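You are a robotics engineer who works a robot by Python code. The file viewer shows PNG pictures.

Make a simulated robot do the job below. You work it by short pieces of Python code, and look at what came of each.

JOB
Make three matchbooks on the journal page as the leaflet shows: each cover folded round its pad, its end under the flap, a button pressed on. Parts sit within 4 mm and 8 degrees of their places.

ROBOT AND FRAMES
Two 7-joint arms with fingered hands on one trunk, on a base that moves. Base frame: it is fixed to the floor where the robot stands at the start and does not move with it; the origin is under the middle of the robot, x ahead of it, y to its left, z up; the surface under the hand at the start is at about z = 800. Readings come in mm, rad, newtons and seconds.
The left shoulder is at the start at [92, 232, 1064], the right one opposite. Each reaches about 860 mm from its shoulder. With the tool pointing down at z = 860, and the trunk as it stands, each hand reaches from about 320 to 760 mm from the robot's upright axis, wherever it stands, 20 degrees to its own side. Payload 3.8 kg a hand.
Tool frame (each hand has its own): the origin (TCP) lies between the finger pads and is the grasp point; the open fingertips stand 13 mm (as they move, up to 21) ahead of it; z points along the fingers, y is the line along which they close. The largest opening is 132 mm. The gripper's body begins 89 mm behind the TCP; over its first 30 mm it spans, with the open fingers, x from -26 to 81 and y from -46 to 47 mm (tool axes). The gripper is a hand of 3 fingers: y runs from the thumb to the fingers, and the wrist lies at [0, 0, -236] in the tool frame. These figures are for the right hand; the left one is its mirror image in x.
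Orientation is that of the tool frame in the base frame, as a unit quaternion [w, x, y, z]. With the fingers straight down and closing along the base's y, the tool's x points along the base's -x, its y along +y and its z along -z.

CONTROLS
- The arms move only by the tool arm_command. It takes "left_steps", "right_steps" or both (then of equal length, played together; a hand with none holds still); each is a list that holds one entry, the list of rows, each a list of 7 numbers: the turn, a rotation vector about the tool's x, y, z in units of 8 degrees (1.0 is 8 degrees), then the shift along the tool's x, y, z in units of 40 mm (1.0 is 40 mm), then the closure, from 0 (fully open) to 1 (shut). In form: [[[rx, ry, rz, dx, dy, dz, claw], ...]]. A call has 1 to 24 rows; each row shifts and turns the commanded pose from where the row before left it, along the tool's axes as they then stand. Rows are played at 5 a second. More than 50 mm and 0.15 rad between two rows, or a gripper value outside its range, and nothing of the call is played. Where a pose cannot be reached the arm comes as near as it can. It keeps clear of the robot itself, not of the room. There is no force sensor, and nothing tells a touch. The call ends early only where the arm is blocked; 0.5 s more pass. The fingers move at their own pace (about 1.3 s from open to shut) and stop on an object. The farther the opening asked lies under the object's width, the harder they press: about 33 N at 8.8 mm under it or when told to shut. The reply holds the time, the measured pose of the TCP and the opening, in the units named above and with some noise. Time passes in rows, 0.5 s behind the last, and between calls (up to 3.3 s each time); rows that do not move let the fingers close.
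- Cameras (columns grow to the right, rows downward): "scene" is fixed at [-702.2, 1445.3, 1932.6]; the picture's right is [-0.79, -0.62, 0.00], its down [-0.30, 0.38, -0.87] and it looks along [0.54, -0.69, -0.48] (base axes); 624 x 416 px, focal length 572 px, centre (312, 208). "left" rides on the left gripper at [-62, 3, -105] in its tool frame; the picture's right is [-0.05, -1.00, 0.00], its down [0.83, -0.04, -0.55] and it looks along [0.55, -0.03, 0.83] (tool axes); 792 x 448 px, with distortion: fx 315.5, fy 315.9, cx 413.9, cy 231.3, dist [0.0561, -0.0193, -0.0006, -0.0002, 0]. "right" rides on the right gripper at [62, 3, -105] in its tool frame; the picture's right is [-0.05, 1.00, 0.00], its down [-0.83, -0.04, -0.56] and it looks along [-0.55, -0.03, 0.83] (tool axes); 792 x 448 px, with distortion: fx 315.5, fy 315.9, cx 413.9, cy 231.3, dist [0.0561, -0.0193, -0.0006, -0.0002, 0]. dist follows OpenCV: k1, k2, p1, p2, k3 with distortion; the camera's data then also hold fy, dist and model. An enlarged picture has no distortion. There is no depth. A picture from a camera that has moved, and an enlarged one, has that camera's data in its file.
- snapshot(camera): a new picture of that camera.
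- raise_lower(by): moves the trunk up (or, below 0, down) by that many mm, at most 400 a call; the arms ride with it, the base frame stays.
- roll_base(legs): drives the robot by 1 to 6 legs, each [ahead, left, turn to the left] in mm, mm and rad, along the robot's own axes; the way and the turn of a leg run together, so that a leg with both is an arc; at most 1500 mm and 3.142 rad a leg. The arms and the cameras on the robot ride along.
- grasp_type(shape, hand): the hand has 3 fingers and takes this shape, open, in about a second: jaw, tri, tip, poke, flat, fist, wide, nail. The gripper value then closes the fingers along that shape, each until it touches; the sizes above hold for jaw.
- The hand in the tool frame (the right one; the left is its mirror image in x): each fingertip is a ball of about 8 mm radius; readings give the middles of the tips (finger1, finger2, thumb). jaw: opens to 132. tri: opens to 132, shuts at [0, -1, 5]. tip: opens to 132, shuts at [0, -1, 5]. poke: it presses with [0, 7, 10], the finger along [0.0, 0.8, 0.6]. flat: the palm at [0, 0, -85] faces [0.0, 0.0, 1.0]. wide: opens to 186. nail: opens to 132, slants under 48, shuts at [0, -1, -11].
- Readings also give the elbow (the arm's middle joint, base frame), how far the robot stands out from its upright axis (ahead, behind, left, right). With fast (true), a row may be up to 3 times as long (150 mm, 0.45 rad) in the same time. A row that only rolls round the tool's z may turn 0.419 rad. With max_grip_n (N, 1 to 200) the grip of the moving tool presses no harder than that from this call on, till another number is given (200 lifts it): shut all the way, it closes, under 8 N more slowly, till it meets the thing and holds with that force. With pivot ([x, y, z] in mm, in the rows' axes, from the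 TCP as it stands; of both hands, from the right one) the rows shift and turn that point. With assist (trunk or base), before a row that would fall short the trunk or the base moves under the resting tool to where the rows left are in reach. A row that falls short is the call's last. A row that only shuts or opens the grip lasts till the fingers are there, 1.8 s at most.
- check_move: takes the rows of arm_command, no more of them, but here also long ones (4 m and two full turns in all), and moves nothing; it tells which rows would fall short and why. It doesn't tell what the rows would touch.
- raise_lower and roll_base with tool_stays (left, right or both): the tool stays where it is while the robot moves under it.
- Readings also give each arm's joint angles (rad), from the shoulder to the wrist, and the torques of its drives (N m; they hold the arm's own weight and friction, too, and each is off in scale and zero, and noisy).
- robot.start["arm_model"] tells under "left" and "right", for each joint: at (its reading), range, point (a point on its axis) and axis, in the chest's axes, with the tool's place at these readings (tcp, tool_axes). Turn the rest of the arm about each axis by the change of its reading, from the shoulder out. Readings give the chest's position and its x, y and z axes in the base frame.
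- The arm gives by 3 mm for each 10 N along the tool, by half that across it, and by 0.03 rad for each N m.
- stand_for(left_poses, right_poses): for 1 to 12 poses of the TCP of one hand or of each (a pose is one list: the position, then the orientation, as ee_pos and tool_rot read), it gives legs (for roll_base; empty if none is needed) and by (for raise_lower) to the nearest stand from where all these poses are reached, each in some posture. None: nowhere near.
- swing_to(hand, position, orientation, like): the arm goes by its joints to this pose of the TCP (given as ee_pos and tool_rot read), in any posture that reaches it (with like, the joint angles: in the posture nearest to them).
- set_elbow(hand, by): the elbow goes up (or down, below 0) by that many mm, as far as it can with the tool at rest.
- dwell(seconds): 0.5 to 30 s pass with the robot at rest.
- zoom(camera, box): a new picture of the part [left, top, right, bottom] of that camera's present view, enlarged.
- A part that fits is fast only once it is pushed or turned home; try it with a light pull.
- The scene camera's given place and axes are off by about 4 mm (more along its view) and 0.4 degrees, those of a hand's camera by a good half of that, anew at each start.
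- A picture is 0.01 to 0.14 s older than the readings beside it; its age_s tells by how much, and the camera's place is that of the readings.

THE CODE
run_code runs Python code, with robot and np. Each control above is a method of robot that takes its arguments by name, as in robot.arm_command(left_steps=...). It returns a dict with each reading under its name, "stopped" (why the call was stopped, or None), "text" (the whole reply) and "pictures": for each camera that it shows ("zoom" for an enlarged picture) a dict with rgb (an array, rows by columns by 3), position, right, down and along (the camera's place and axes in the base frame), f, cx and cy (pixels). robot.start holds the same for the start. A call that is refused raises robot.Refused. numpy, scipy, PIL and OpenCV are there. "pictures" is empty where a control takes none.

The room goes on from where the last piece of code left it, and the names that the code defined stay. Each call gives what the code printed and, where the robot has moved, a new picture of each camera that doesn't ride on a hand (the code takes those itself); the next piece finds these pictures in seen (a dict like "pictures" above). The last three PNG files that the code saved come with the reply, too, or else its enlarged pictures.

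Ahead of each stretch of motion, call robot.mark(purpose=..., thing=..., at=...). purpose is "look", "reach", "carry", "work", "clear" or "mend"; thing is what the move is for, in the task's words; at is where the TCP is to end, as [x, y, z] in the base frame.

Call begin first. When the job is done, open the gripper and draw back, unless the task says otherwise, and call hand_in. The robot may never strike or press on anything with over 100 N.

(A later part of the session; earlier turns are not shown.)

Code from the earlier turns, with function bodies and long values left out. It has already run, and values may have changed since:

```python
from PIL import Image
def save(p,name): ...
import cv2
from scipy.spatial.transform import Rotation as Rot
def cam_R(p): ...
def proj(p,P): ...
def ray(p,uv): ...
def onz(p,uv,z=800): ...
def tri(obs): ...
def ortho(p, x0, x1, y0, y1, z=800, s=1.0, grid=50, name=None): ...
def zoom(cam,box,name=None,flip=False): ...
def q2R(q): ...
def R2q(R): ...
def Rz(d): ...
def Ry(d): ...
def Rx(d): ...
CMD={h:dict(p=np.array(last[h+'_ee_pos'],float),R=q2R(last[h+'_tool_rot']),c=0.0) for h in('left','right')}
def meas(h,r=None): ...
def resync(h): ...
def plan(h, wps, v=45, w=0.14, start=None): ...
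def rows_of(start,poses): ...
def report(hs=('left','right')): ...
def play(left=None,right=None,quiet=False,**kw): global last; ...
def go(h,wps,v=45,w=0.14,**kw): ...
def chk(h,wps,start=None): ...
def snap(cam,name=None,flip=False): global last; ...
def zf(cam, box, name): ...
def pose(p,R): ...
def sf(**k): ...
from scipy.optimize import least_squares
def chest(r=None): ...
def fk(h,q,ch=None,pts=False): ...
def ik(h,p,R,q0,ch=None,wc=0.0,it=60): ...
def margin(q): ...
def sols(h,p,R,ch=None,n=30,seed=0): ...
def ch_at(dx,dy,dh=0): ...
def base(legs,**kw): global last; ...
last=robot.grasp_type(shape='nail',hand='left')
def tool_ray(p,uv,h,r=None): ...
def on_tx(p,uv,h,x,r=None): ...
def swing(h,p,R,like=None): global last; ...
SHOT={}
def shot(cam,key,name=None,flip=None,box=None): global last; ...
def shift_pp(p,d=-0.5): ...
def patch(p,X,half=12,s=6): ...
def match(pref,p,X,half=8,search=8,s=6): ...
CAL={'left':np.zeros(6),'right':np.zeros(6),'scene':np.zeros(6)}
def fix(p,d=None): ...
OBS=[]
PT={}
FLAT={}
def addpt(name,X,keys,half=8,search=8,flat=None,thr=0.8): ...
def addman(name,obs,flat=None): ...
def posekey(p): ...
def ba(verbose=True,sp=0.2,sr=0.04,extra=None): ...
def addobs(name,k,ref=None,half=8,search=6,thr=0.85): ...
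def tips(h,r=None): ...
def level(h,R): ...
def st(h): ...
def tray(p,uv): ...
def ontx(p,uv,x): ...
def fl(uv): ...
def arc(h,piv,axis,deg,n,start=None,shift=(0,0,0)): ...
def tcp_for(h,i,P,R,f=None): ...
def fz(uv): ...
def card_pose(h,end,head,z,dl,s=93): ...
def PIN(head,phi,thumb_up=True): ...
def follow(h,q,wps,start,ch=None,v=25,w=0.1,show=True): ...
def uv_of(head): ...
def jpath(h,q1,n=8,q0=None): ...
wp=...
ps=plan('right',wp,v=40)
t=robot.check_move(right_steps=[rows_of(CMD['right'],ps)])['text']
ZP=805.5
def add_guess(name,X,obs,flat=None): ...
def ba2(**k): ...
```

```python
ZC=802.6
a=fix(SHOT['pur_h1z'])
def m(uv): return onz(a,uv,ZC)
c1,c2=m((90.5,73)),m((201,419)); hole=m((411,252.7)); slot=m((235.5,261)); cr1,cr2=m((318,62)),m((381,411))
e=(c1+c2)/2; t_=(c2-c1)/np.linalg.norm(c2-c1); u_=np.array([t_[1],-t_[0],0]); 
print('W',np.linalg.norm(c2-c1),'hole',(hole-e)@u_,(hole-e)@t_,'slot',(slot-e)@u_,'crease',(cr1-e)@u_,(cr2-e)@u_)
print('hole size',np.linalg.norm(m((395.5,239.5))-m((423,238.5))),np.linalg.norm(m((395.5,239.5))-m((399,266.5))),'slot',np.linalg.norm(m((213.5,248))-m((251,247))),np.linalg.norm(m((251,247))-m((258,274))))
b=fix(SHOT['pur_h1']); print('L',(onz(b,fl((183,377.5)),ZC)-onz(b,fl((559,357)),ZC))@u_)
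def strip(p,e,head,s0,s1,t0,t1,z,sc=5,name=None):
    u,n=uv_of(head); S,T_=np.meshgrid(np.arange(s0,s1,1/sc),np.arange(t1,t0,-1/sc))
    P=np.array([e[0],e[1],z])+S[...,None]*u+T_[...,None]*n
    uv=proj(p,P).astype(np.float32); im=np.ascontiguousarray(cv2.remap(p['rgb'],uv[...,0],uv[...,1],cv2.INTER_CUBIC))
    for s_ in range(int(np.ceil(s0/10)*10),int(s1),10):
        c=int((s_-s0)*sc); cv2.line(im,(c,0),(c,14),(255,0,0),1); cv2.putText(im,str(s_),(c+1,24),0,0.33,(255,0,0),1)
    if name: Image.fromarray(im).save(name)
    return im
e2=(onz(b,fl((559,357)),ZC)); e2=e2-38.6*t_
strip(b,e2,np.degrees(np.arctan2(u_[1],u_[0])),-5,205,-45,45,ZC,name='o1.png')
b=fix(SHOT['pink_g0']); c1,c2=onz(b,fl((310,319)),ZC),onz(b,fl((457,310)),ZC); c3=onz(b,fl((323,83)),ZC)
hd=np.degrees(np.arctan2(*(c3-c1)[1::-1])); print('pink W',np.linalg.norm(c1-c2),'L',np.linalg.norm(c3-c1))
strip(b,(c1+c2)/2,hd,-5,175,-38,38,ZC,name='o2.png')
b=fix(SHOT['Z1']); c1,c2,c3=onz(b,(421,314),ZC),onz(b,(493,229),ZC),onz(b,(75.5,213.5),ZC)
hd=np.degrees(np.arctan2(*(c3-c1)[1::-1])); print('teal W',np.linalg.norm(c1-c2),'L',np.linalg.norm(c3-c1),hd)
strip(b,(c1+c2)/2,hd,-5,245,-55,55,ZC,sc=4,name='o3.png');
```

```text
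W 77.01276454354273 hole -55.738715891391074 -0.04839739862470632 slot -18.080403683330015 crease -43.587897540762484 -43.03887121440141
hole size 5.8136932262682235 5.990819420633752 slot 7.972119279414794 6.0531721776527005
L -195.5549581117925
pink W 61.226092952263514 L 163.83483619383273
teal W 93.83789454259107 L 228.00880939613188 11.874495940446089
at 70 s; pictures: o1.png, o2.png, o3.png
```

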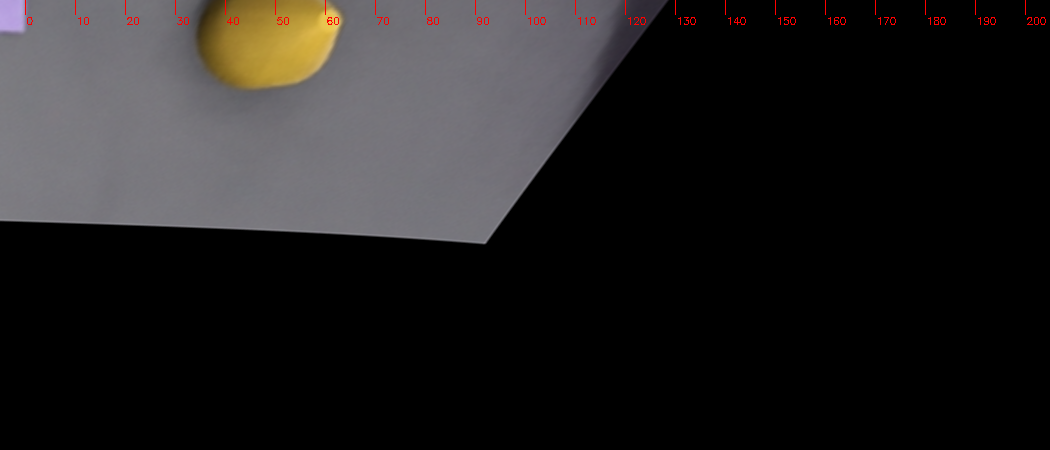

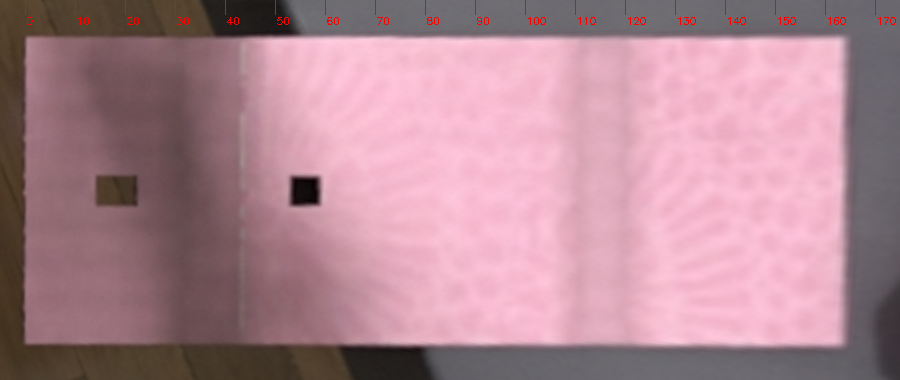

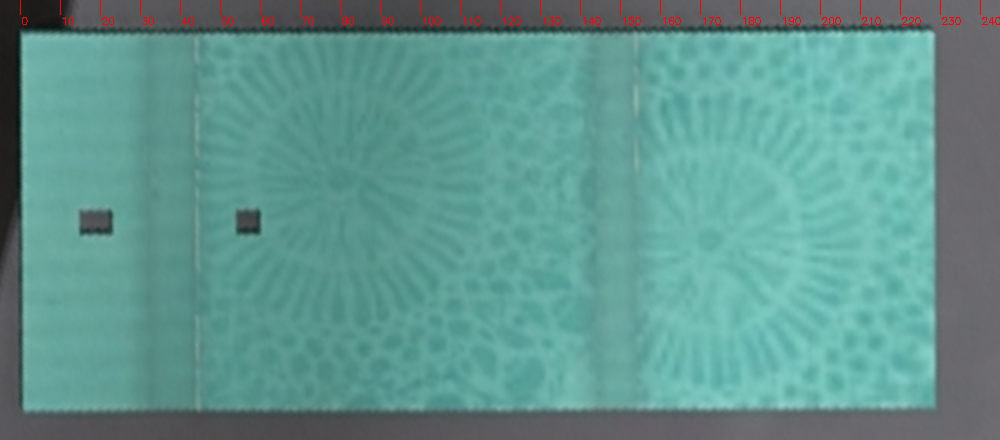

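```python
COV={'pink':dict(W=61,S=[31.5,43.5,109.5,120.5],L=164),'purple':dict(W=77,S=[31.5,43.5,125.5,136.5],L=196),'teal':dict(W=93.5,S=[31.5,43.5,142.5,153.5],L=229)}
def cov_pt(c,th,s,t,n=0.5):
    # flap frame: x along s, y left, z up (inside face); th = valley angles in degrees
    S=[0]+COV[c]['S']+[1e9]; p=np.zeros(3); a=0
    for i in range(5):
        d=np.array([np.cos(a),0,np.sin(a)])
        if s<=S[i+1]: return p+d*(s-S[i])+np.array([0,t,0])+n*np.array([-np.sin(a),0,np.cos(a)])
        p=p+d*(S[i+1]-S[i]); a+=np.radians(th[i])
F2T=Rot.from_matrix(np.array([[0,1,0],[0,0,1],[1,0,0]],float))  # flap axes in tool axes (thumb below)
def cov_world(c,x,tp,tR,s,t,n=0.5):
    return tp+tR.apply(x[:3]+(F2T*Rot.from_rotvec(np.radians(x[3:6]))).apply(cov_pt(c,x[6:10],s,t,n)))
def fit_cover(c,obs,x0,sd,tp=None,tR=None):
    if tp is None: tp,tR=meas('right')
    def f(x):
        r=[(proj(fix(SHOT[k]),cov_world(c,x,tp,tR,*stn))-np.array(uv))/sg for k,stn,uv,sg in obs]
        return np.r_[np.concatenate(r),(x-x0)/sd]
    s=least_squares(f,x0); x=s.x
    for (k,stn,uv,sg) in obs: print('   ',k,stn,proj(fix(SHOT[k]),cov_world(c,x,tp,tR,*stn))-np.array(uv))
    print('x',x); print('hole',cov_world(c,x,tp,tR,56,0,0),'far end',cov_world(c,x,tp,tR,COV[c]['L'],0,0))
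    d=cov_world(c,x,tp,tR,100,0,0)-cov_world(c,x,tp,tR,56,0,0); print('back panel heading %.1f slope %.1f'%(np.degrees(np.arctan2(d[1],d[0])),np.degrees(np.arcsin(-d[2]/44))))
    return x
W=77
x0=np.array([21.4,-1.3,-10.6,0,0,0,-1,-1,0,0.])
obs=[('pg_ax',(0,W/2,0),(377,132),3),('pg_a',(0,-W/2,0),(413,272),1),('pg_ax',(196,W/2,0),(330,58),3),
     ('pg_as',(56,0),(364,184.5),2),('pg_as',(196,W/2),(149,210.5),2),('pg_as',(196,-W/2),(213,174),2),('pg_as',(0,-W/2),(472,161),2)]
XP=fit_cover('purple',obs,x0,np.array([3,2,3,4,6,3,2,2,1,1.]))
```

```text
pg_ax (0, 38.5, 0) [-0.12  0.2 ]
    pg_a (0, -38.5, 0) [-0.14 -0.45]
    pg_ax (196, 38.5, 0) [-0.6   0.06]
    pg_as (56, 0) [ 0.75 -1.14]
    pg_as (196, 38.5) [-0.63 -0.24]
    pg_as (196, -38.5) [-0.14 -0.54]
    pg_as (0, -38.5) [1.01 0.63]
x [ 20.99   1.13 -13.76   1.74   2.28  -0.42  -0.61  -0.37   0.11   0.1 ]
hole [ 381.98 -558.59  883.76] far end [ 514.86 -557.86  839.7 ]
back panel heading 0.3 slope 18.4
at 70 s; pictures: none, as the robot has not moved
```

```python
def flapR(head,phi): return Rz(head)*Ry(phi)
def hand_for(c,x,th,head,phi,hole):
    tR=flapR(head,phi)*(F2T*Rot.from_rotvec(np.radians(x[3:6]))).inv()
    xx=np.r_[x[:6],th]; off=cov_world(c,xx,np.zeros(3),tR,56,0,0)
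    return dict(p=np.array(hole,float)-off,R=tR)
PEG2=PT['top2'].copy()
w=hand_for('purple',XP,[10.7,9.9,4.6,3.8],0.7,38,PEG2+[0,0,11]); print(w['p'])
wp=[dict(p=w['p']+[0,0,25],R=Rz(0)*Ry(-10)*w['R'],n=3),dict(w,n=4)]
t=chk('right',wp); print(t)
if 'every row' in t:
    go('right',wp); st('right')
    p=shot('right','pu_h1','r.png',flip=False)
    shot('right','pu_h1z','z1.png',flip=False,box=[300,10,580,168])
    q=shot('scene','pu_h1s','z2.png',box=[345,155,435,215])
```

```text
[ 367.16 -581.9   855.34]
every row is in reach
right fingertips at the last pose, as now bent (base frame): [[374.0, -570.0, 857.0], [375.0, -594.0, 857.0], [365.0, -582.0, 847.0]]
right p [ 368.1 -582.1  854.9] err [ 0.94 -0.2  -0.44] rot err [-0.08  0.11 -0.06] open 0.0 q [2.4, 1.52, -2.54, 1.35, 0.37, 0.06, 1.75] elbow [-72.4, -549.4, 1148.1]
t 71.7 stopped None base [-340.2, -55.5, 0.005] chest [-293.1, -53.9, 1047.0]
cmd [ 367.16 -581.9   855.34] err [ 0.94 -0.2  -0.44] tq [15.93, -1.85, 5.65, -2.79, 0.14, -0.11, 0.09] tips [[12.2, 5.7, 5.2], [-12.2, 5.4, 5.5], [0.1, -6.4, 2.5]] tipz [856.22 856.32 848.25] open 0.0
at 72 s; pictures: scene, r.png, z1.png, z2.png
```

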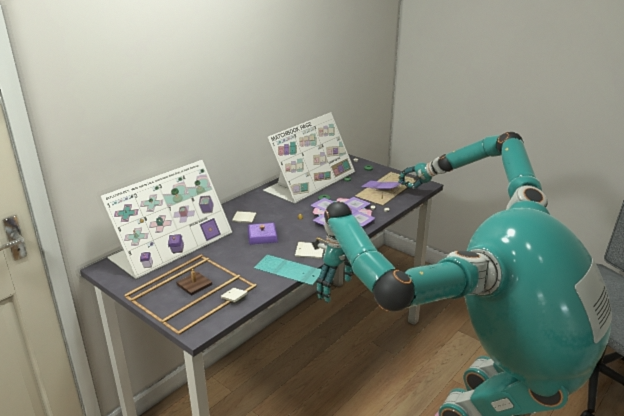

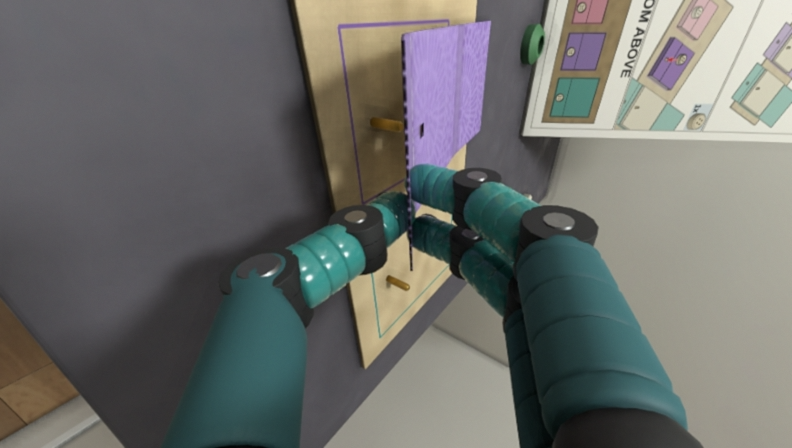

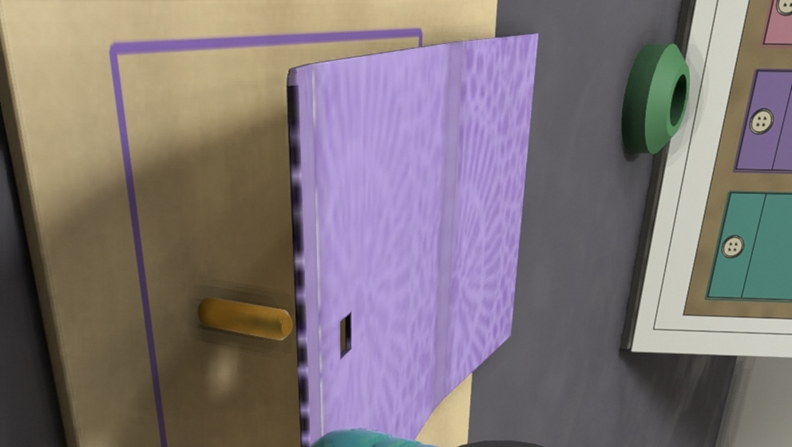

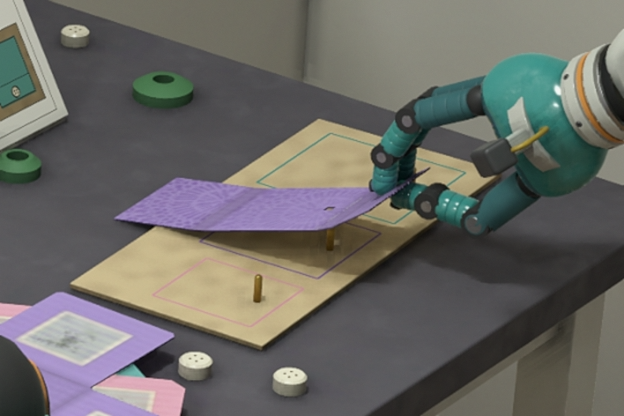

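```python
def up(p,box,k=4,name='u.png',flip=False,marks=()):
    im=p['rgb'][::-1,::-1] if flip else p['rgb']
    l,t,r_,b=box; a=cv2.resize(np.ascontiguousarray(im[t:b,l:r_]),None,fx=k,fy=k,interpolation=cv2.INTER_CUBIC)
    for x in range(int(np.ceil(l/10)*10),r_,10):
        c=int((x-l+0.5)*k); cv2.line(a,(c,0),(c,8),(255,0,0),1)
        if x%20==0: cv2.putText(a,str(x),(c-10,20),0,0.35,(255,0,0),1)
    for y in range(int(np.ceil(t/10)*10),b,10):
        c=int((y-t+0.5)*k); cv2.line(a,(0,c),(8,c),(255,0,0),1)
        if y%20==0: cv2.putText(a,str(y),(10,c+4),0,0.35,(255,0,0),1)
    for uv in marks:
        cv2.drawMarker(a,(int(round((uv[0]-l+0.5)*k-0.5)),int(round((uv[1]-t+0.5)*k-0.5))),(0,255,0),cv2.MARKER_CROSS,9,1)
    Image.fromarray(a).save(name)
a=shot('right','pu_h1y','z1.png',flip=False,box=[340,90,472,165])
H,res=tri([(fix(SHOT['pu_h1z']),(346.2,335.3)),(fix(SHOT['pu_h1s']),(329.5,208.7))]); print(H,res,PEG2)
up(a,[160,170,540,290],3,'u1.png',marks=[proj(fix(a),PEG2),proj(fix(a),H),proj(fix(a),[PEG2[0],PEG2[1],806.7])])
b=SHOT['pu_h1s']
up(b,[240,180,380,310],6,'u2.png',marks=[proj(fix(b),PEG2),proj(fix(b),H),proj(fix(b),[PEG2[0],PEG2[1],806.7])])
```

```text
[ 404.65 -559.87  835.77] [np.float64(0.41151211456838843), np.float64(0.411512114568195)] [ 403.31 -560.55  824.24]
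at 72 s; pictures: z1.png, u1.png, u2.png
```

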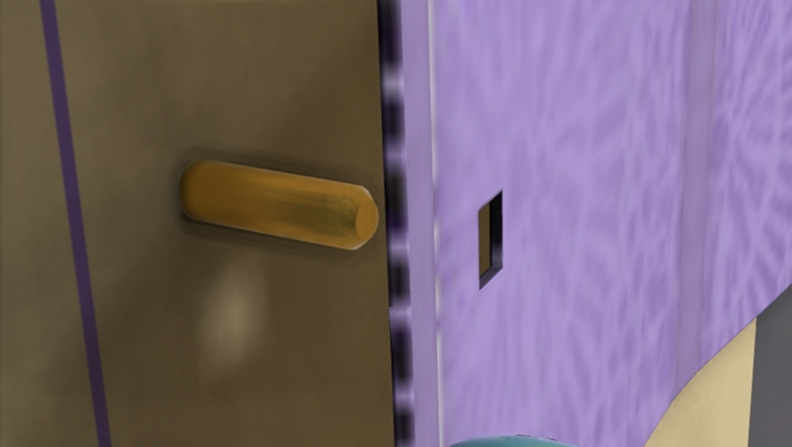

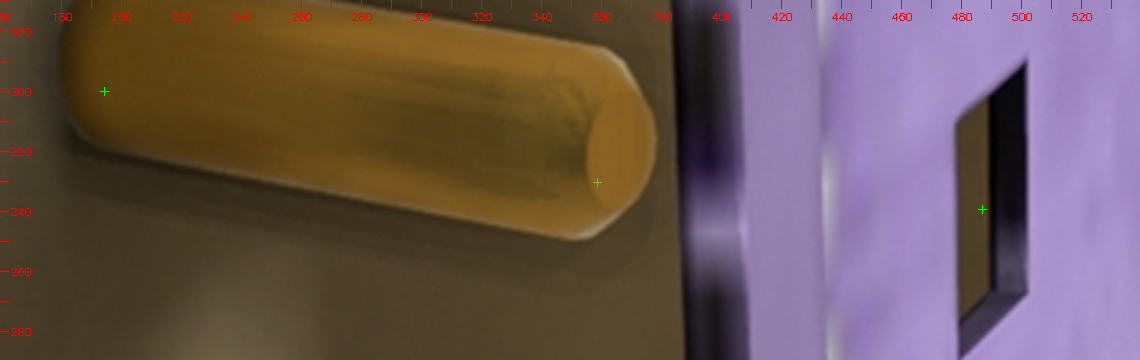

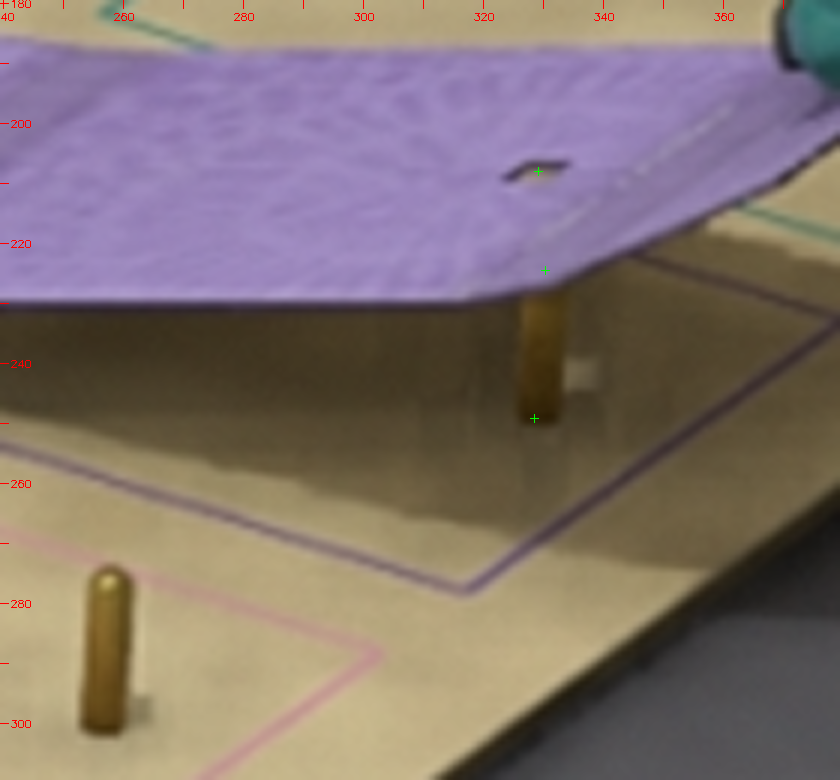

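```python
a=fix(SHOT['pu_h1y']); b=fix(SHOT['pu_h1s'])
H,r1=tri([(a,(490.3,238.5)),(b,(329.2,208.6))]); G,r2=tri([(a,(366.5,219)),(b,(331.0,223.9))])
print(H,r1,G,r2,'diff',H-G)
```

```text
[ 404.78 -559.81  835.67] [np.float64(0.27042846671287335), np.float64(0.27042846671322573)] [ 402.28 -559.21  825.71] [np.float64(0.14224694500921758), np.float64(0.14224694500937343)] diff [ 2.5  -0.6   9.96]
at 72 s; pictures: none, as the robot has not moved
```

```python
def refine_pose(k,pts,sp=1.0,sr=0.15):
    p=SHOT[k]
    def f(d):
        q=fix(p,CAL[p['cam']]+d)
        return np.r_[np.concatenate([(proj(fix(SHOT[kk],CAL[p['cam']]+d),X)-np.array(uv))/sg for kk,X,uv,sg in pts]),d/np.array([sp]*3+[sr]*3)]
    s=least_squares(f,np.zeros(6)); print('delta',s.x,'res',s.fun[:-6]); return s.x
d=refine_pose('pu_h1z',[('pu_h1z',PT['o2a'],(114.5,46.5),1),('pu_h1z',PT['o2d'],(420.5,32),1),('pu_h1y',PEG2,(366.5,219),1.5),('pu_h1y',[PEG2[0],PEG2[1],806.7],(200,189),3)])
old=CAL['right'].copy(); CAL['right']=old+d
obs=[('pu_h1z',(0,W/2,0),(293.5,84),3),('pu_h1',(0,-W/2,0),(411.5,271),0.7),('pu_h1z',(43.5,W/2),(313,65),1.5),('pu_h1z',(196,W/2),(538,34),1),('pu_h1z',(196,-W/2),(511,335),1),
     ('pu_h1y',(53,3),(478,209.5),1.5),('pu_h1y',(59,3),(502,188.5),1.5),('pu_h1y',(59,-3),(502,267.5),1.5),('pu_h1y',(53,-3),(479.5,289.5),1.5),
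     ('pu_h1s',(56,0),(329.2,208.6),1),('pu_h1s',(196,W/2),(114.5,218),1.5),('pu_h1s',(196,-W/2),(178,177.5),1.5),('pu_h1s',(0,-W/2),(430,168.5),1.5)]
X1=fit_cover('purple',obs,np.r_[XP[:6],10,10,4,4],np.array([2,2,3,3,5,3,8,8,5,5.]))
CAL['right']=old; print(PEG2)
```

```text
delta [-0.59  0.87 -0.08  0.01 -0.    0.06] res [-0.36  0.12  0.01 -0.2  -0.06  0.1   0.61  0.04]
    pu_h1z (0, 38.5, 0) [-0.47 -0.73]
    pu_h1 (0, -38.5, 0) [-0.08 -0.21]
    pu_h1z (43.5, 38.5) [ 0.44 -1.92]
    pu_h1z (196, 38.5) [0.05 0.41]
    pu_h1z (196, -38.5) [-0.03 -0.54]
    pu_h1y (53, 3) [0.15 1.29]
    pu_h1y (59, 3) [-0.45  1.45]
    pu_h1y (59, -3) [ 0.11 -0.97]
    pu_h1y (53, -3) [-0.25 -0.16]
    pu_h1s (56, 0) [ 0.38 -0.29]
    pu_h1s (196, 38.5) [-0.74  0.12]
    pu_h1s (196, -38.5) [-1.63 -0.12]
    pu_h1s (0, -38.5) [-0.95 -1.37]
x [ 20.57   0.62 -13.13   1.56   1.09  -0.16   9.62  10.42   3.58   4.25]
hole [ 404.9  -560.95  834.6 ] far end [ 540.85 -558.69  802.52]
back panel heading 1.0 slope 16.9
[ 403.31 -560.55  824.24]
at 72 s; pictures: none, as the robot has not moved
```

```python
def rel(h,d,n=2,R=None,**kw):
    w=dict(p=CMD[h]['p']+np.array(d,float),n=n)
    if R is not None: w['R']=R
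    m0=meas(h)[0]; go(h,[w],quiet=True,**kw); print(h,'asked',np.array(d,float),'got',meas(h)[0]-m0,'now',meas(h)[0],'q',np.round(last[h+'_joint angles'],2).tolist(),'tq',last[h+'_joint torques'])
rel('right',[-2.4,0.4,-10.3],n=4)
a=shot('right','pu_h2y','z1.png',flip=False,box=[340,90,472,165])
b=shot('scene','pu_h2s','z2.png',box=[345,155,435,215])
```

```text
right asked [ -2.4   0.4 -10.3] got [-2.8 -0.3 -9.6] now [ 365.3 -582.4  845.3] q [2.34, 1.53, -2.48, 1.36, 0.37, 0.05, 1.73] tq [14.29, -0.5, 6.12, -2.8, 0.03, -0.12, 0.02]
at 73 s; pictures: scene, z1.png, z2.png
```

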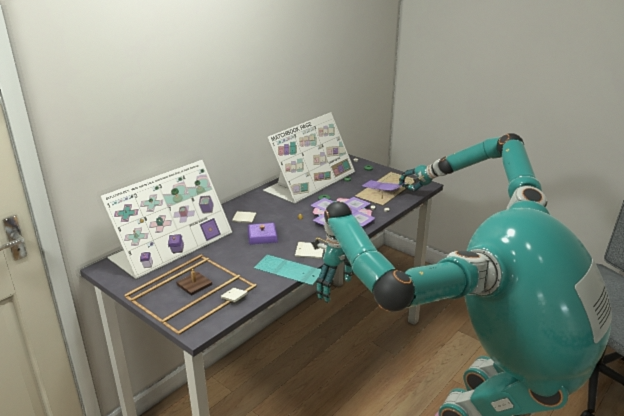

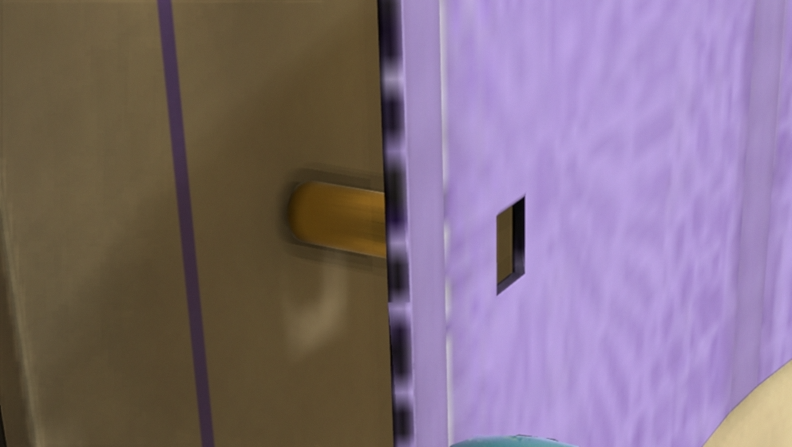

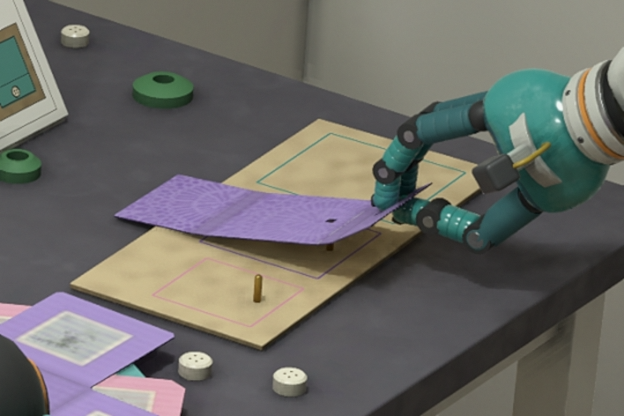

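```python
rel('right',[-0.2,0.3,-7.5],n=3)
a=shot('right','pu_h3y','z1.png',flip=False,box=[380,90,512,165])
b=shot('scene','pu_h3s','z2.png',box=[345,155,435,215])
```

```text
right asked [-0.2  0.3 -7.5] got [-2.   2.4 -8.4] now [ 363.3 -580.   836.9] q [2.29, 1.54, -2.42, 1.36, 0.37, 0.03, 1.71] tq [14.47, 0.16, 6.17, -2.55, -0.03, -0.19, 0.0]
at 74 s; pictures: scene, z1.png, z2.png
```

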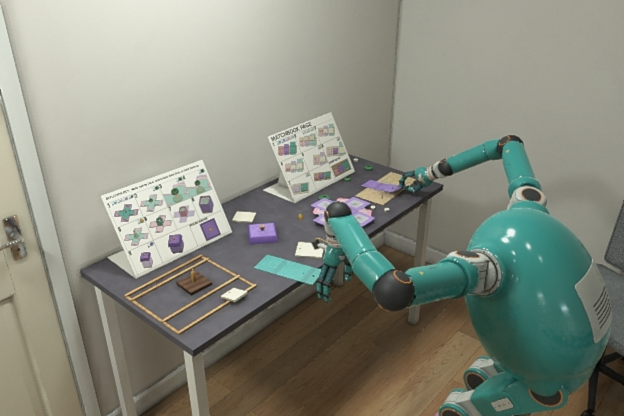

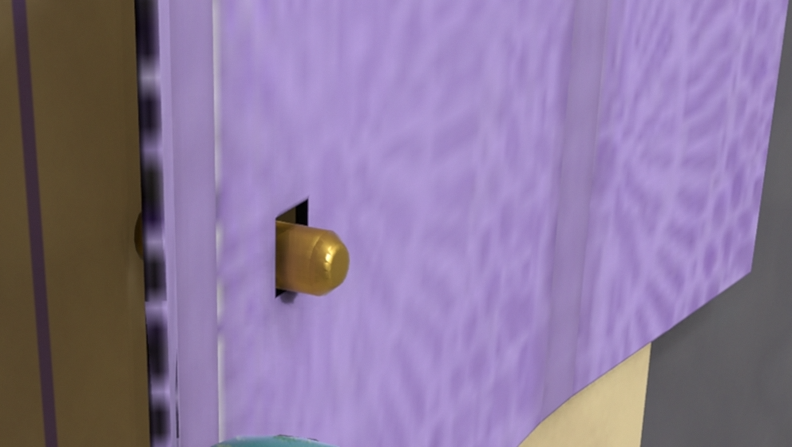

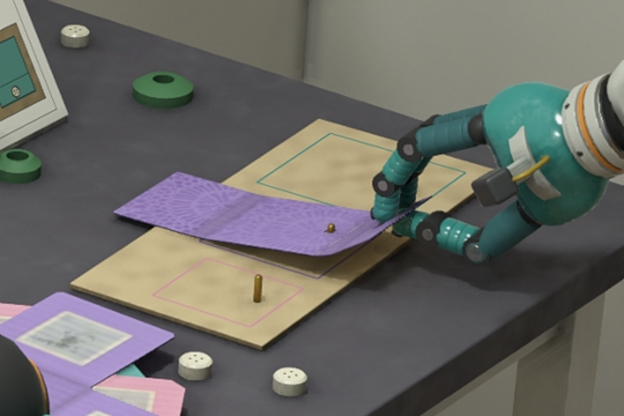

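```python
def seat_path(c,x,peg,head,steps):
    out=[]
    for phi,zh,b in steps:
        t=(phi-b)/2
        out.append(dict(hand_for(c,x,[t,t,0,0],head,phi,[peg[0],peg[1],zh]),c=1.0))
    return out
wps=seat_path('purple',X1,PEG2,0.7,[(37.5,819,9),(42,813,4),(50,809.5,1.5),(60,808.5,0.7),(70,808.5,0.7),(80,808.5,0.7)])
for w in wps: print(w['p'])
print(meas('right')[0],CMD['right']['p'])
ps=plan('right',wps[1:],w=0.09); t=robot.check_move(right_steps=[rows_of(CMD['right'],ps)])['text']; print(t)
if 'every row' in t:
    robot.mark(purpose='work',thing='seat the purple cover and crease its flap',at=wps[-1]['p'].tolist())
    play(right=ps); st('right')
    a=shot('right','pu_h4','r.png',flip=False)
    b=shot('scene','pu_h4s','z2.png',box=[345,155,435,215])
```

```text
[ 365.78 -581.55  836.99]
[ 366.56 -581.54  830.96]
[ 368.63 -581.52  829.19]
[ 371.72 -581.48  830.67]
[ 375.19 -581.44  832.87]
[ 378.92 -581.39  834.49]
[ 363.3 -580.   836.9] [ 364.56 -581.2   837.54]
right hand would fall short: row 10 (row 10: the arm is stretched; short by 3.0 mm and 0.087 rad; no clear posture reaches the last pose from here; it does with the base 100.0 mm ahead and 0.0 to the left; it does with the tool turned by [0.017, -0.524, 0.0] rad about the base axes; with assist the robot looks for a place from which the rows are in reach)
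right fingertips at the last pose, as now bent (base frame): [[385.0, -569.0, 831.0], [385.0, -593.0, 831.0], [371.0, -581.0, 830.0]]
at 74 s; pictures: scene
```

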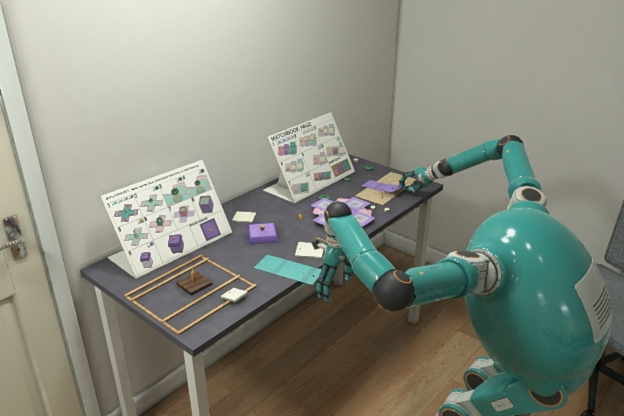

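```python
wps=seat_path('purple',X1,PEG2,0.7,[(42,813,4),(50,809.5,1.5),(60,808.5,0.7),(68,808.5,0.7)])
ps=plan('right',wps,w=0.08); t=robot.check_move(right_steps=[rows_of(CMD['right'],ps)])['text']; print(t)
if 'every row' in t:
    robot.mark(purpose='work',thing='seat the purple cover and crease its flap',at=wps[-1]['p'].tolist())
    play(right=ps); st('right')
    a=shot('right','pu_h4','r.png',flip=False)
    b=shot('scene','pu_h4s','z2.png',box=[345,155,435,215])
```

```text
every row is in reach
right fingertips at the last pose, as now bent (base frame): [[381.0, -569.0, 830.0], [381.0, -593.0, 830.0], [368.0, -581.0, 827.0]]
right p [ 374.1 -580.6  834.2] err [-0.37  0.85  1.73] rot err [ 0.05 -0.08 -0.22] open 0.0 q [2.17, 1.2, -2.33, 0.69, -0.56, 0.9, 2.75] elbow [6.3, -483.4, 1112.2]
t 76.3 stopped None base [-340.2, -55.4, 0.005] chest [-293.7, -53.5, 1046.8]
cmd [ 374.47 -581.45  832.47] err [-0.37  0.85  1.73] tq [19.9, 2.05, 2.97, -3.44, 0.06, -0.47, 0.1] tips [[12.2, 5.1, 4.9], [-12.2, 5.4, 5.5], [0.4, -8.2, 3.0]] tipz [831.62 831.35 828.21] open 0.0
at 76 s; pictures: scene, r.png, z2.png
```

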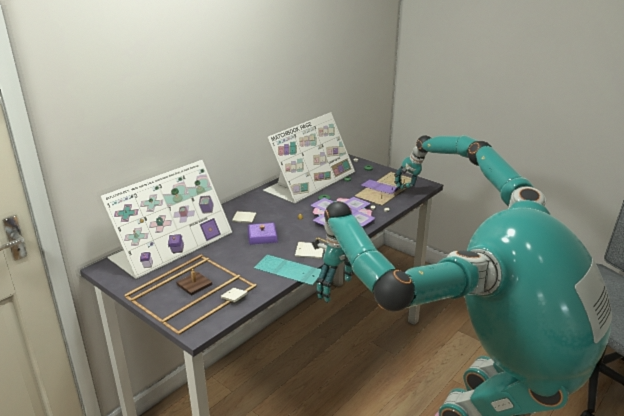

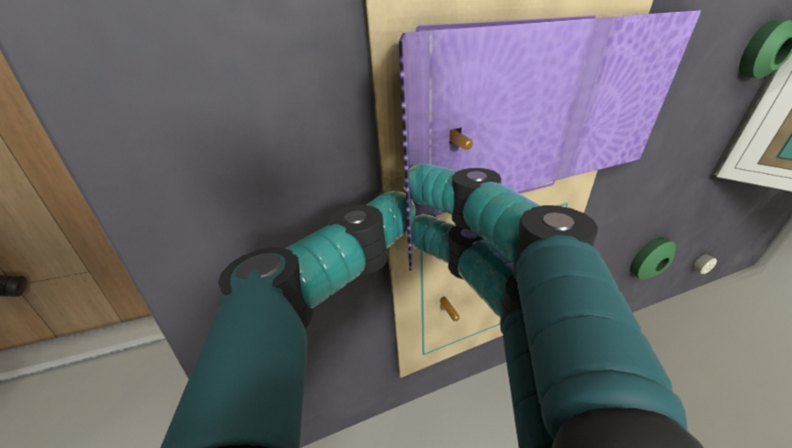

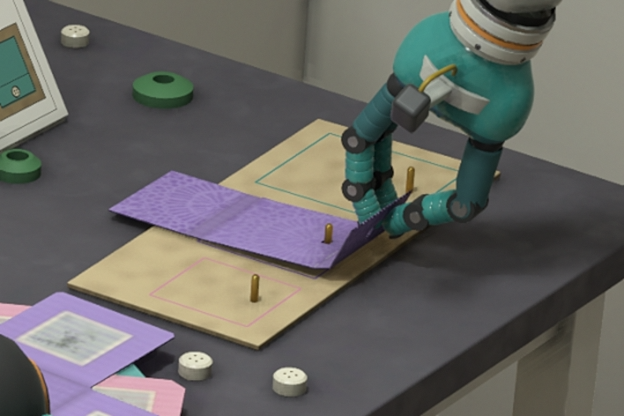

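```python
robot.mark(purpose='clear',thing='purple cover',at=[325,-575,885])
p0=CMD['right']['p'].copy(); R0=CMD['right']['R']
go('right',[dict(p=p0+[-2,0,1],c=0.85,n=2),dict(p=p0+[-10,0,4],c=0.62,n=3)],quiet=True); st('right')
b=shot('scene','pu_h5s','z1.png',box=[345,155,435,215])
a=shot('right','pu_h5','r.png',flip=False)
```

```text
cmd [ 364.47 -581.45  836.47] err [-0.77  0.75  1.63] tq [19.28, 1.57, 4.02, -3.64, 0.13, -0.3, 0.01] tips [[11.5, 31.8, 5.2], [-11.9, 31.6, 5.3], [-0.1, -33.4, 4.7]] tipz [845.83 845.84 820.56] open 48.8
at 78 s; pictures: scene, z1.png, r.png
```

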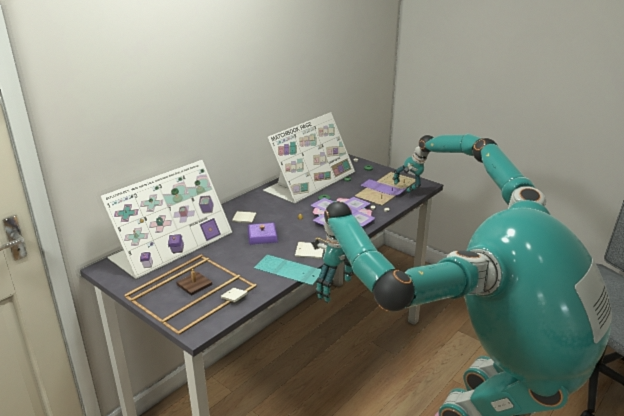

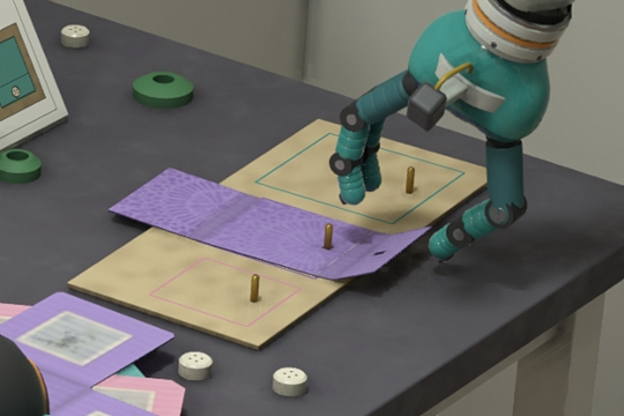

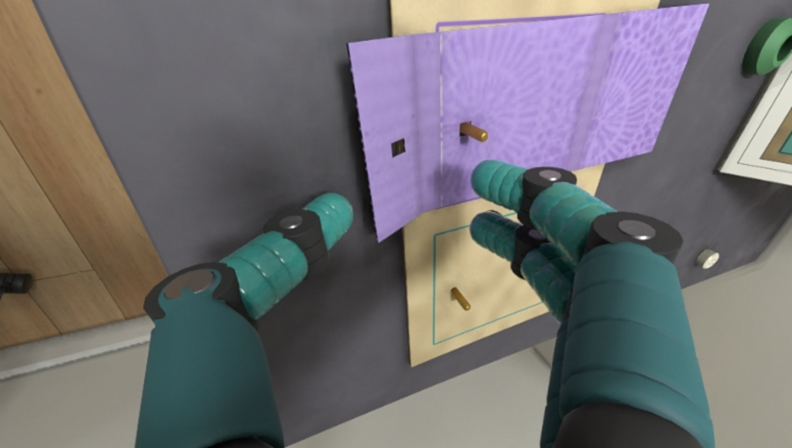

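```python
a=fix(SHOT['pu_h5']); b=fix(SHOT['pu_h5s'])
print('flap corners',tri([(a,(349,43)),(b,(374,272))]),tri([(a,(379,241)),(b,(431,228))]))
print('far corners',tri([(a,(709,4)),(b,(109,210))]),tri([(a,(652,152)),(b,(169,167.5))]))
print('peg2',tri([(a,(484,135)),(b,(329,224.5))]),'peg3',tri([(a,(467,307)),(b,(411,167.5))]))
zt=CMD['right']['R'].apply([0,0,1])
wp=[dict(p=CMD['right']['p']-40*zt+[-10,0,5]),dict(p=[220,-480,900],R=PIN(-3,70,False),c=0.3)]
t=robot.check_move(right_steps=[rows_of(CMD['right'],plan('right',wp))])['text']; print(t)
print('low pose'); S_=sols('right',[40,-260,760],PIN(-6.5,90,False),n=16)
```

```text
flap corners (array([ 350.05, -523.62,  821.89]), [np.float64(0.22761037664084607), np.float64(0.2276103766407775)]) (array([ 353.71, -601.56,  821.02]), [np.float64(0.16276606007639552), np.float64(0.16276606007640915)])
far corners (array([ 541.81, -516.09,  810.48]), [np.float64(0.4904559109670047), np.float64(0.490455910967156)]) (array([ 545.92, -594.1 ,  810.61]), [np.float64(0.4000375855576115), np.float64(0.40003758555753904)])
peg2 (array([ 403.1 , -558.44,  825.12]), [np.float64(0.09710441215853484), np.float64(0.09710441215868493)]) peg3 (array([ 401.48, -658.84,  828.3 ]), [np.float64(0.0009112470484696364), np.float64(0.0009112470485861315)])
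right hand would fall short: row 3, 4, 5, 6 (row 3: joint 3, 7 at its end (1 is at the shoulder); short by 8.0 mm and 0.0 rad; another posture of the arm reaches the last pose; with assist the robot looks for a place from which the rows are in reach)
right fingertips at the last pose, as now bent (base frame): [[252.0, -469.0, 907.0], [251.0, -493.0, 907.0], [190.0, -478.0, 885.0]]
low pose
   [1.68, 1.39, -1.29, 2.36, -1.69, 1.39, -1.65] m 0.16 elbow [ -43.82 -541.29 1053.54]
   [-0.73, 2.47, 1.01, 2.22, 1.64, -0.99, 1.42] m 0.09 elbow [ -54.01 -492.99 1158.48]
at 78 s; pictures: scene
```

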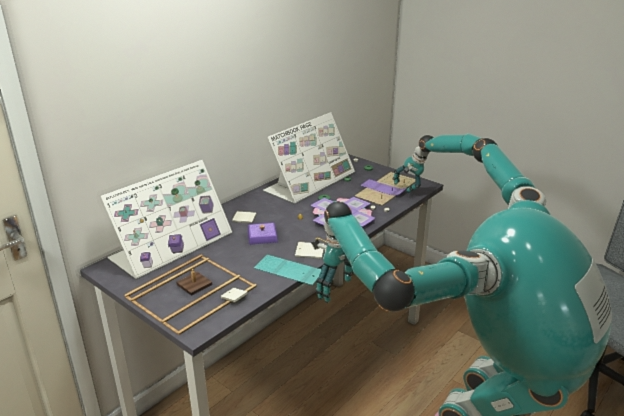

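```python
chg=(np.array([-340+120,-55,760.]),Ry(45).as_matrix())
for nm,p,R in[('drag',[-40,-200,112],PIN(-6.5,90,False)),('pinch',[-55,-215,105],PIN(-6.5,150,False)),('lift',[20,-250,400],PIN(-6.5,90,False))]:
    print(nm); sols('right',p,R,chg,n=20)
```

```text
drag
   [1.08, 0.81, -1.4, 1.81, 0.42, -1.16, 1.64] m 0.70 elbow [ -62.83 -461.45  491.64]
   [0.47, 0.33, -0.48, 1.79, 0.06, -1.38, 0.78] m 0.63 elbow [-266.54 -375.28  434.19]
   [1.14, 0.82, -1.47, 1.81, -2.71, 1.14, -1.44] m 0.15 elbow [ -47.43 -458.76  497.97]
pinch
   [1.32, 0.36, -1.27, 0.45, 1.67, -1.58, 0.38] m 0.42 elbow [  -8.08 -305.    469.09]
   [1.41, -0.07, 1.69, 0.45, -1.3, -1.66, -0.08] m 0.34 elbow [ -17.51 -224.61  471.6 ]
   [1.34, 0.36, -1.35, 0.45, -1.39, 1.56, -2.76] m 0.24 elbow [  -5.36 -304.89  470.82]
   [1.18, 0.1, 0.22, 0.44, 0.14, -1.83, 0.18] m 0.17 elbow [ -43.9  -266.55  450.45]
lift
   [-0.74, 2.46, 1.02, 2.45, 1.16, -1.02, 1.86] m 0.06 elbow [  37.19 -498.54  801.69]
   [-0.73, 2.46, 1.01, 2.45, -1.98, 1.01, -1.28] m 0.06 elbow [  37.94 -497.24  803.53]
at 78 s; pictures: none, as the robot has not moved
```

```python
go('right',[dict(p=CMD['right']['p']-38*zt+[-14,0,12],n=2)]); 
Rd=PIN(-6.5,90,False); Pn=np.array([40,-300,780.])
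q1,e,er=ik('right',Pn,Rd,[1.6,1.3,-1.3,2.2,1.45,-1.4,1.5],None,wc=0.05); print(q1,e)
jpath('right',q1)
```

```text
right p [ 332.8 -580.5  884.3] err [-2.77  1.24  0.87] rot err [-0.14 -0.25 -0.09] open 50.3 q [2.39, 1.42, -2.28, 1.01, -0.88, 0.92, 2.95] elbow [-47.5, -524.4, 1155.9]
t 78.6 stopped None base [-340.2, -55.4, 0.005] chest [-292.6, -54.0, 1046.0]
[ 1.65  1.54 -1.23  2.37  1.53 -1.38  1.36] 1.2710574864626038e-13
    [ 335. -580.  884.] z [ 0.4   0.01 -0.92] y [0.92 0.04 0.4 ] elb [ -46. -522. 1157.]
    [ 379. -468.  884.] z [ 0.58  0.3  -0.76] y [0.78 0.04 0.62] elb [ -46. -527. 1143.]
    [ 402. -390.  906.] z [ 0.72  0.44 -0.54] y [ 0.64 -0.12  0.76] elb [ -48. -533. 1131.]
    [ 408. -351.  921.] z [ 0.82  0.43 -0.39] y [ 0.54 -0.31  0.79] elb [ -51. -538. 1119.]
    [ 395. -335.  910.] z [ 0.86  0.32 -0.39] y [ 0.5  -0.45  0.74] elb [ -55. -544. 1108.]
    [ 355. -324.  873.] z [ 0.82  0.21 -0.53] y [ 0.56 -0.51  0.66] elb [ -60. -550. 1098.]
    [ 279. -310.  825.] z [ 0.65  0.14 -0.75] y [ 0.7  -0.48  0.52] elb [ -66. -556. 1089.]
    [ 170. -298.  788.] z [ 0.36  0.09 -0.93] y [ 0.88 -0.35  0.31] elb [ -73. -561. 1081.]
    [  40. -300.  780.] z [-0. -0. -1.] y [ 0.99 -0.11  0.  ] elb [ -81. -567. 1075.]
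at 79 s; pictures: scene
```

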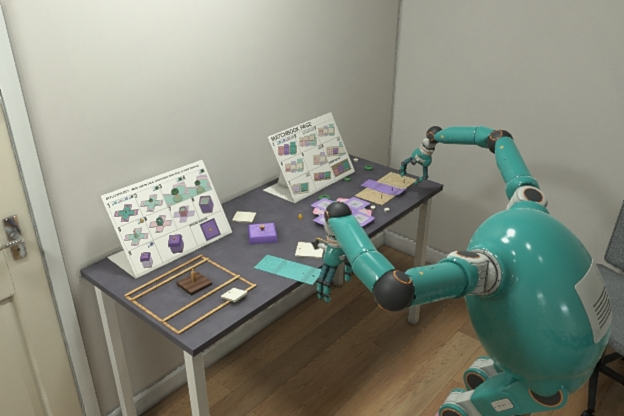

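```python
Pn=np.array([80,-330,880.])
q1,e,er=ik('right',Pn,Rd,[1.7,1.5,-1.25,2.3,1.55,-1.5,1.3],None,wc=0.05); print(q1,e)
jpath('right',q1)
q0=np.array(last['right_joint angles']); zs=[fk('right',q0+(q1-q0)*t)[0] for t in np.linspace(0,1,30)]
ok=all(p[2]>870 or p[0]<200 for p in zs); print(ok)
if ok:
    robot.mark(purpose='mend',thing='fetch the fallen pink cover',at=[-40,-205,112])
    swing('right',Pn,Rd,like=q1)
    wp=[dict(p=[20,-290,720],c=0.3),dict(p=[-10,-260,560],c=0.1)]
    t=robot.check_move(right_steps=[rows_of(CMD['right'],plan('right',wp))])['text']; print(t)
    if 'every row' in t: go('right',wp)
```

```text
[ 1.86  1.63 -1.15  2.2   1.8  -1.55  1.14] 1.2710574864626038e-13
    [ 335. -580.  884.] z [ 0.4   0.01 -0.92] y [0.92 0.04 0.4 ] elb [ -46. -522. 1157.]
    [ 392. -473.  914.] z [ 0.64  0.31 -0.7 ] y [0.74 0.01 0.67] elb [ -50. -528. 1148.]
    [ 426. -411.  968.] z [ 0.81  0.4  -0.43] y [ 0.53 -0.18  0.83] elb [ -54. -535. 1140.]
    [ 439. -394. 1006.] z [ 0.91  0.32 -0.25] y [ 0.37 -0.38  0.85] elb [ -60. -541. 1133.]
    [ 429. -396. 1006.] z [ 0.95  0.16 -0.27] y [ 0.32 -0.52  0.79] elb [ -66. -547. 1127.]
    [ 392. -391.  972.] z [ 0.89  0.05 -0.46] y [ 0.4  -0.58  0.71] elb [ -73. -553. 1123.]
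    [ 319. -370.  923.] z [ 0.7   0.02 -0.71] y [ 0.6  -0.55  0.58] elb [ -81. -559. 1119.]
    [ 210. -343.  887.] z [ 0.39  0.03 -0.92] y [ 0.85 -0.4   0.34] elb [ -89. -565. 1116.]
    [  80. -330.  880.] z [-0. -0. -1.] y [ 0.99 -0.11  0.  ] elb [ -98. -570. 1115.]
True
right p [  79.2 -330.2  880. ] err [-0.8 -0.2  0. ] rot err [ 0.07 -0.25  0.18] open 50.8 q [1.81, 1.63, -1.1, 2.2, 1.79, -1.56, 1.14] elbow [-98.7, -570.0, 1111.7]
t 82.7 stopped None base [-340.2, -55.4, 0.005] chest [-293.8, -53.9, 1046.7]
every row is in reach
right fingertips at the last pose, as now bent (base frame): [[24.0, -252.0, 555.0], [22.0, -276.0, 555.0], [-44.0, -256.0, 556.0]]
right p [ -10.1 -259.2  560.2] err [-0.1  0.8  0.2] rot err [0.   0.   0.18] open 117.4 q [1.24, 1.15, -1.46, 2.17, 0.86, -1.2, 1.59] elbow [-56.6, -527.5, 922.9]
t 84.8 stopped None base [-340.2, -55.4, 0.005] chest [-293.2, -54.5, 1046.3]
at 85 s; pictures: scene
```

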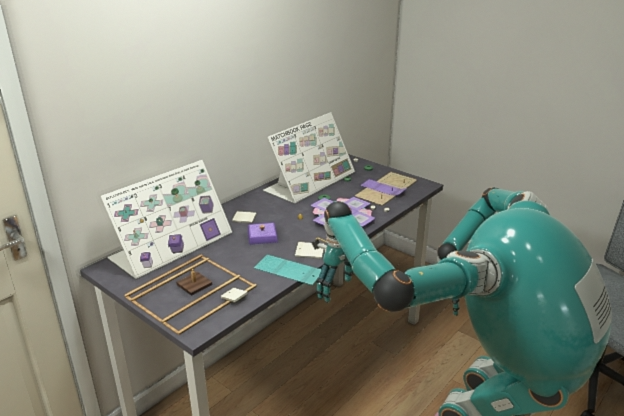

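```python
p=shot('right','fl3','r0.png')
def trunk(by,**kw):
    global last
    last=robot.raise_lower(by=by,**kw)
    for h in('left','right'): resync(h)
    report(); print(last['chest axes'],last['trunk travel left (down, up)'],last['stands out'])
trunk(-300)
p=shot('right','fl4','r.png')
```

```text
left p [ 59.9 344.3 661.4] err [0. 0. 0.] rot err [0. 0. 0.] open 99.0 q [1.64, 2.46, -0.66, 2.2, -0.92, 1.46, -1.15] elbow [-220.0, 444.9, 913.5]
right p [ -10.5 -259.8  261. ] err [0. 0. 0.] rot err [0. 0. 0.] open 118.7 q [0.86, 1.09, -0.81, 2.37, 0.62, -1.54, 1.41] elbow [-104.7, -538.4, 528.3]
t 88.9 stopped None base [-340.2, -55.4, 0.005] chest [-216.6, -53.4, 744.0]
[[0.6806, 0.0021, -0.7326], [-0.0031, 1.0, 0.0], [0.7326, 0.0023, 0.6806]] [-48.0, 434.0] [490.0, 299.0, 577.0, 558.0]
at 89 s; pictures: scene, r0.png, r.png
```

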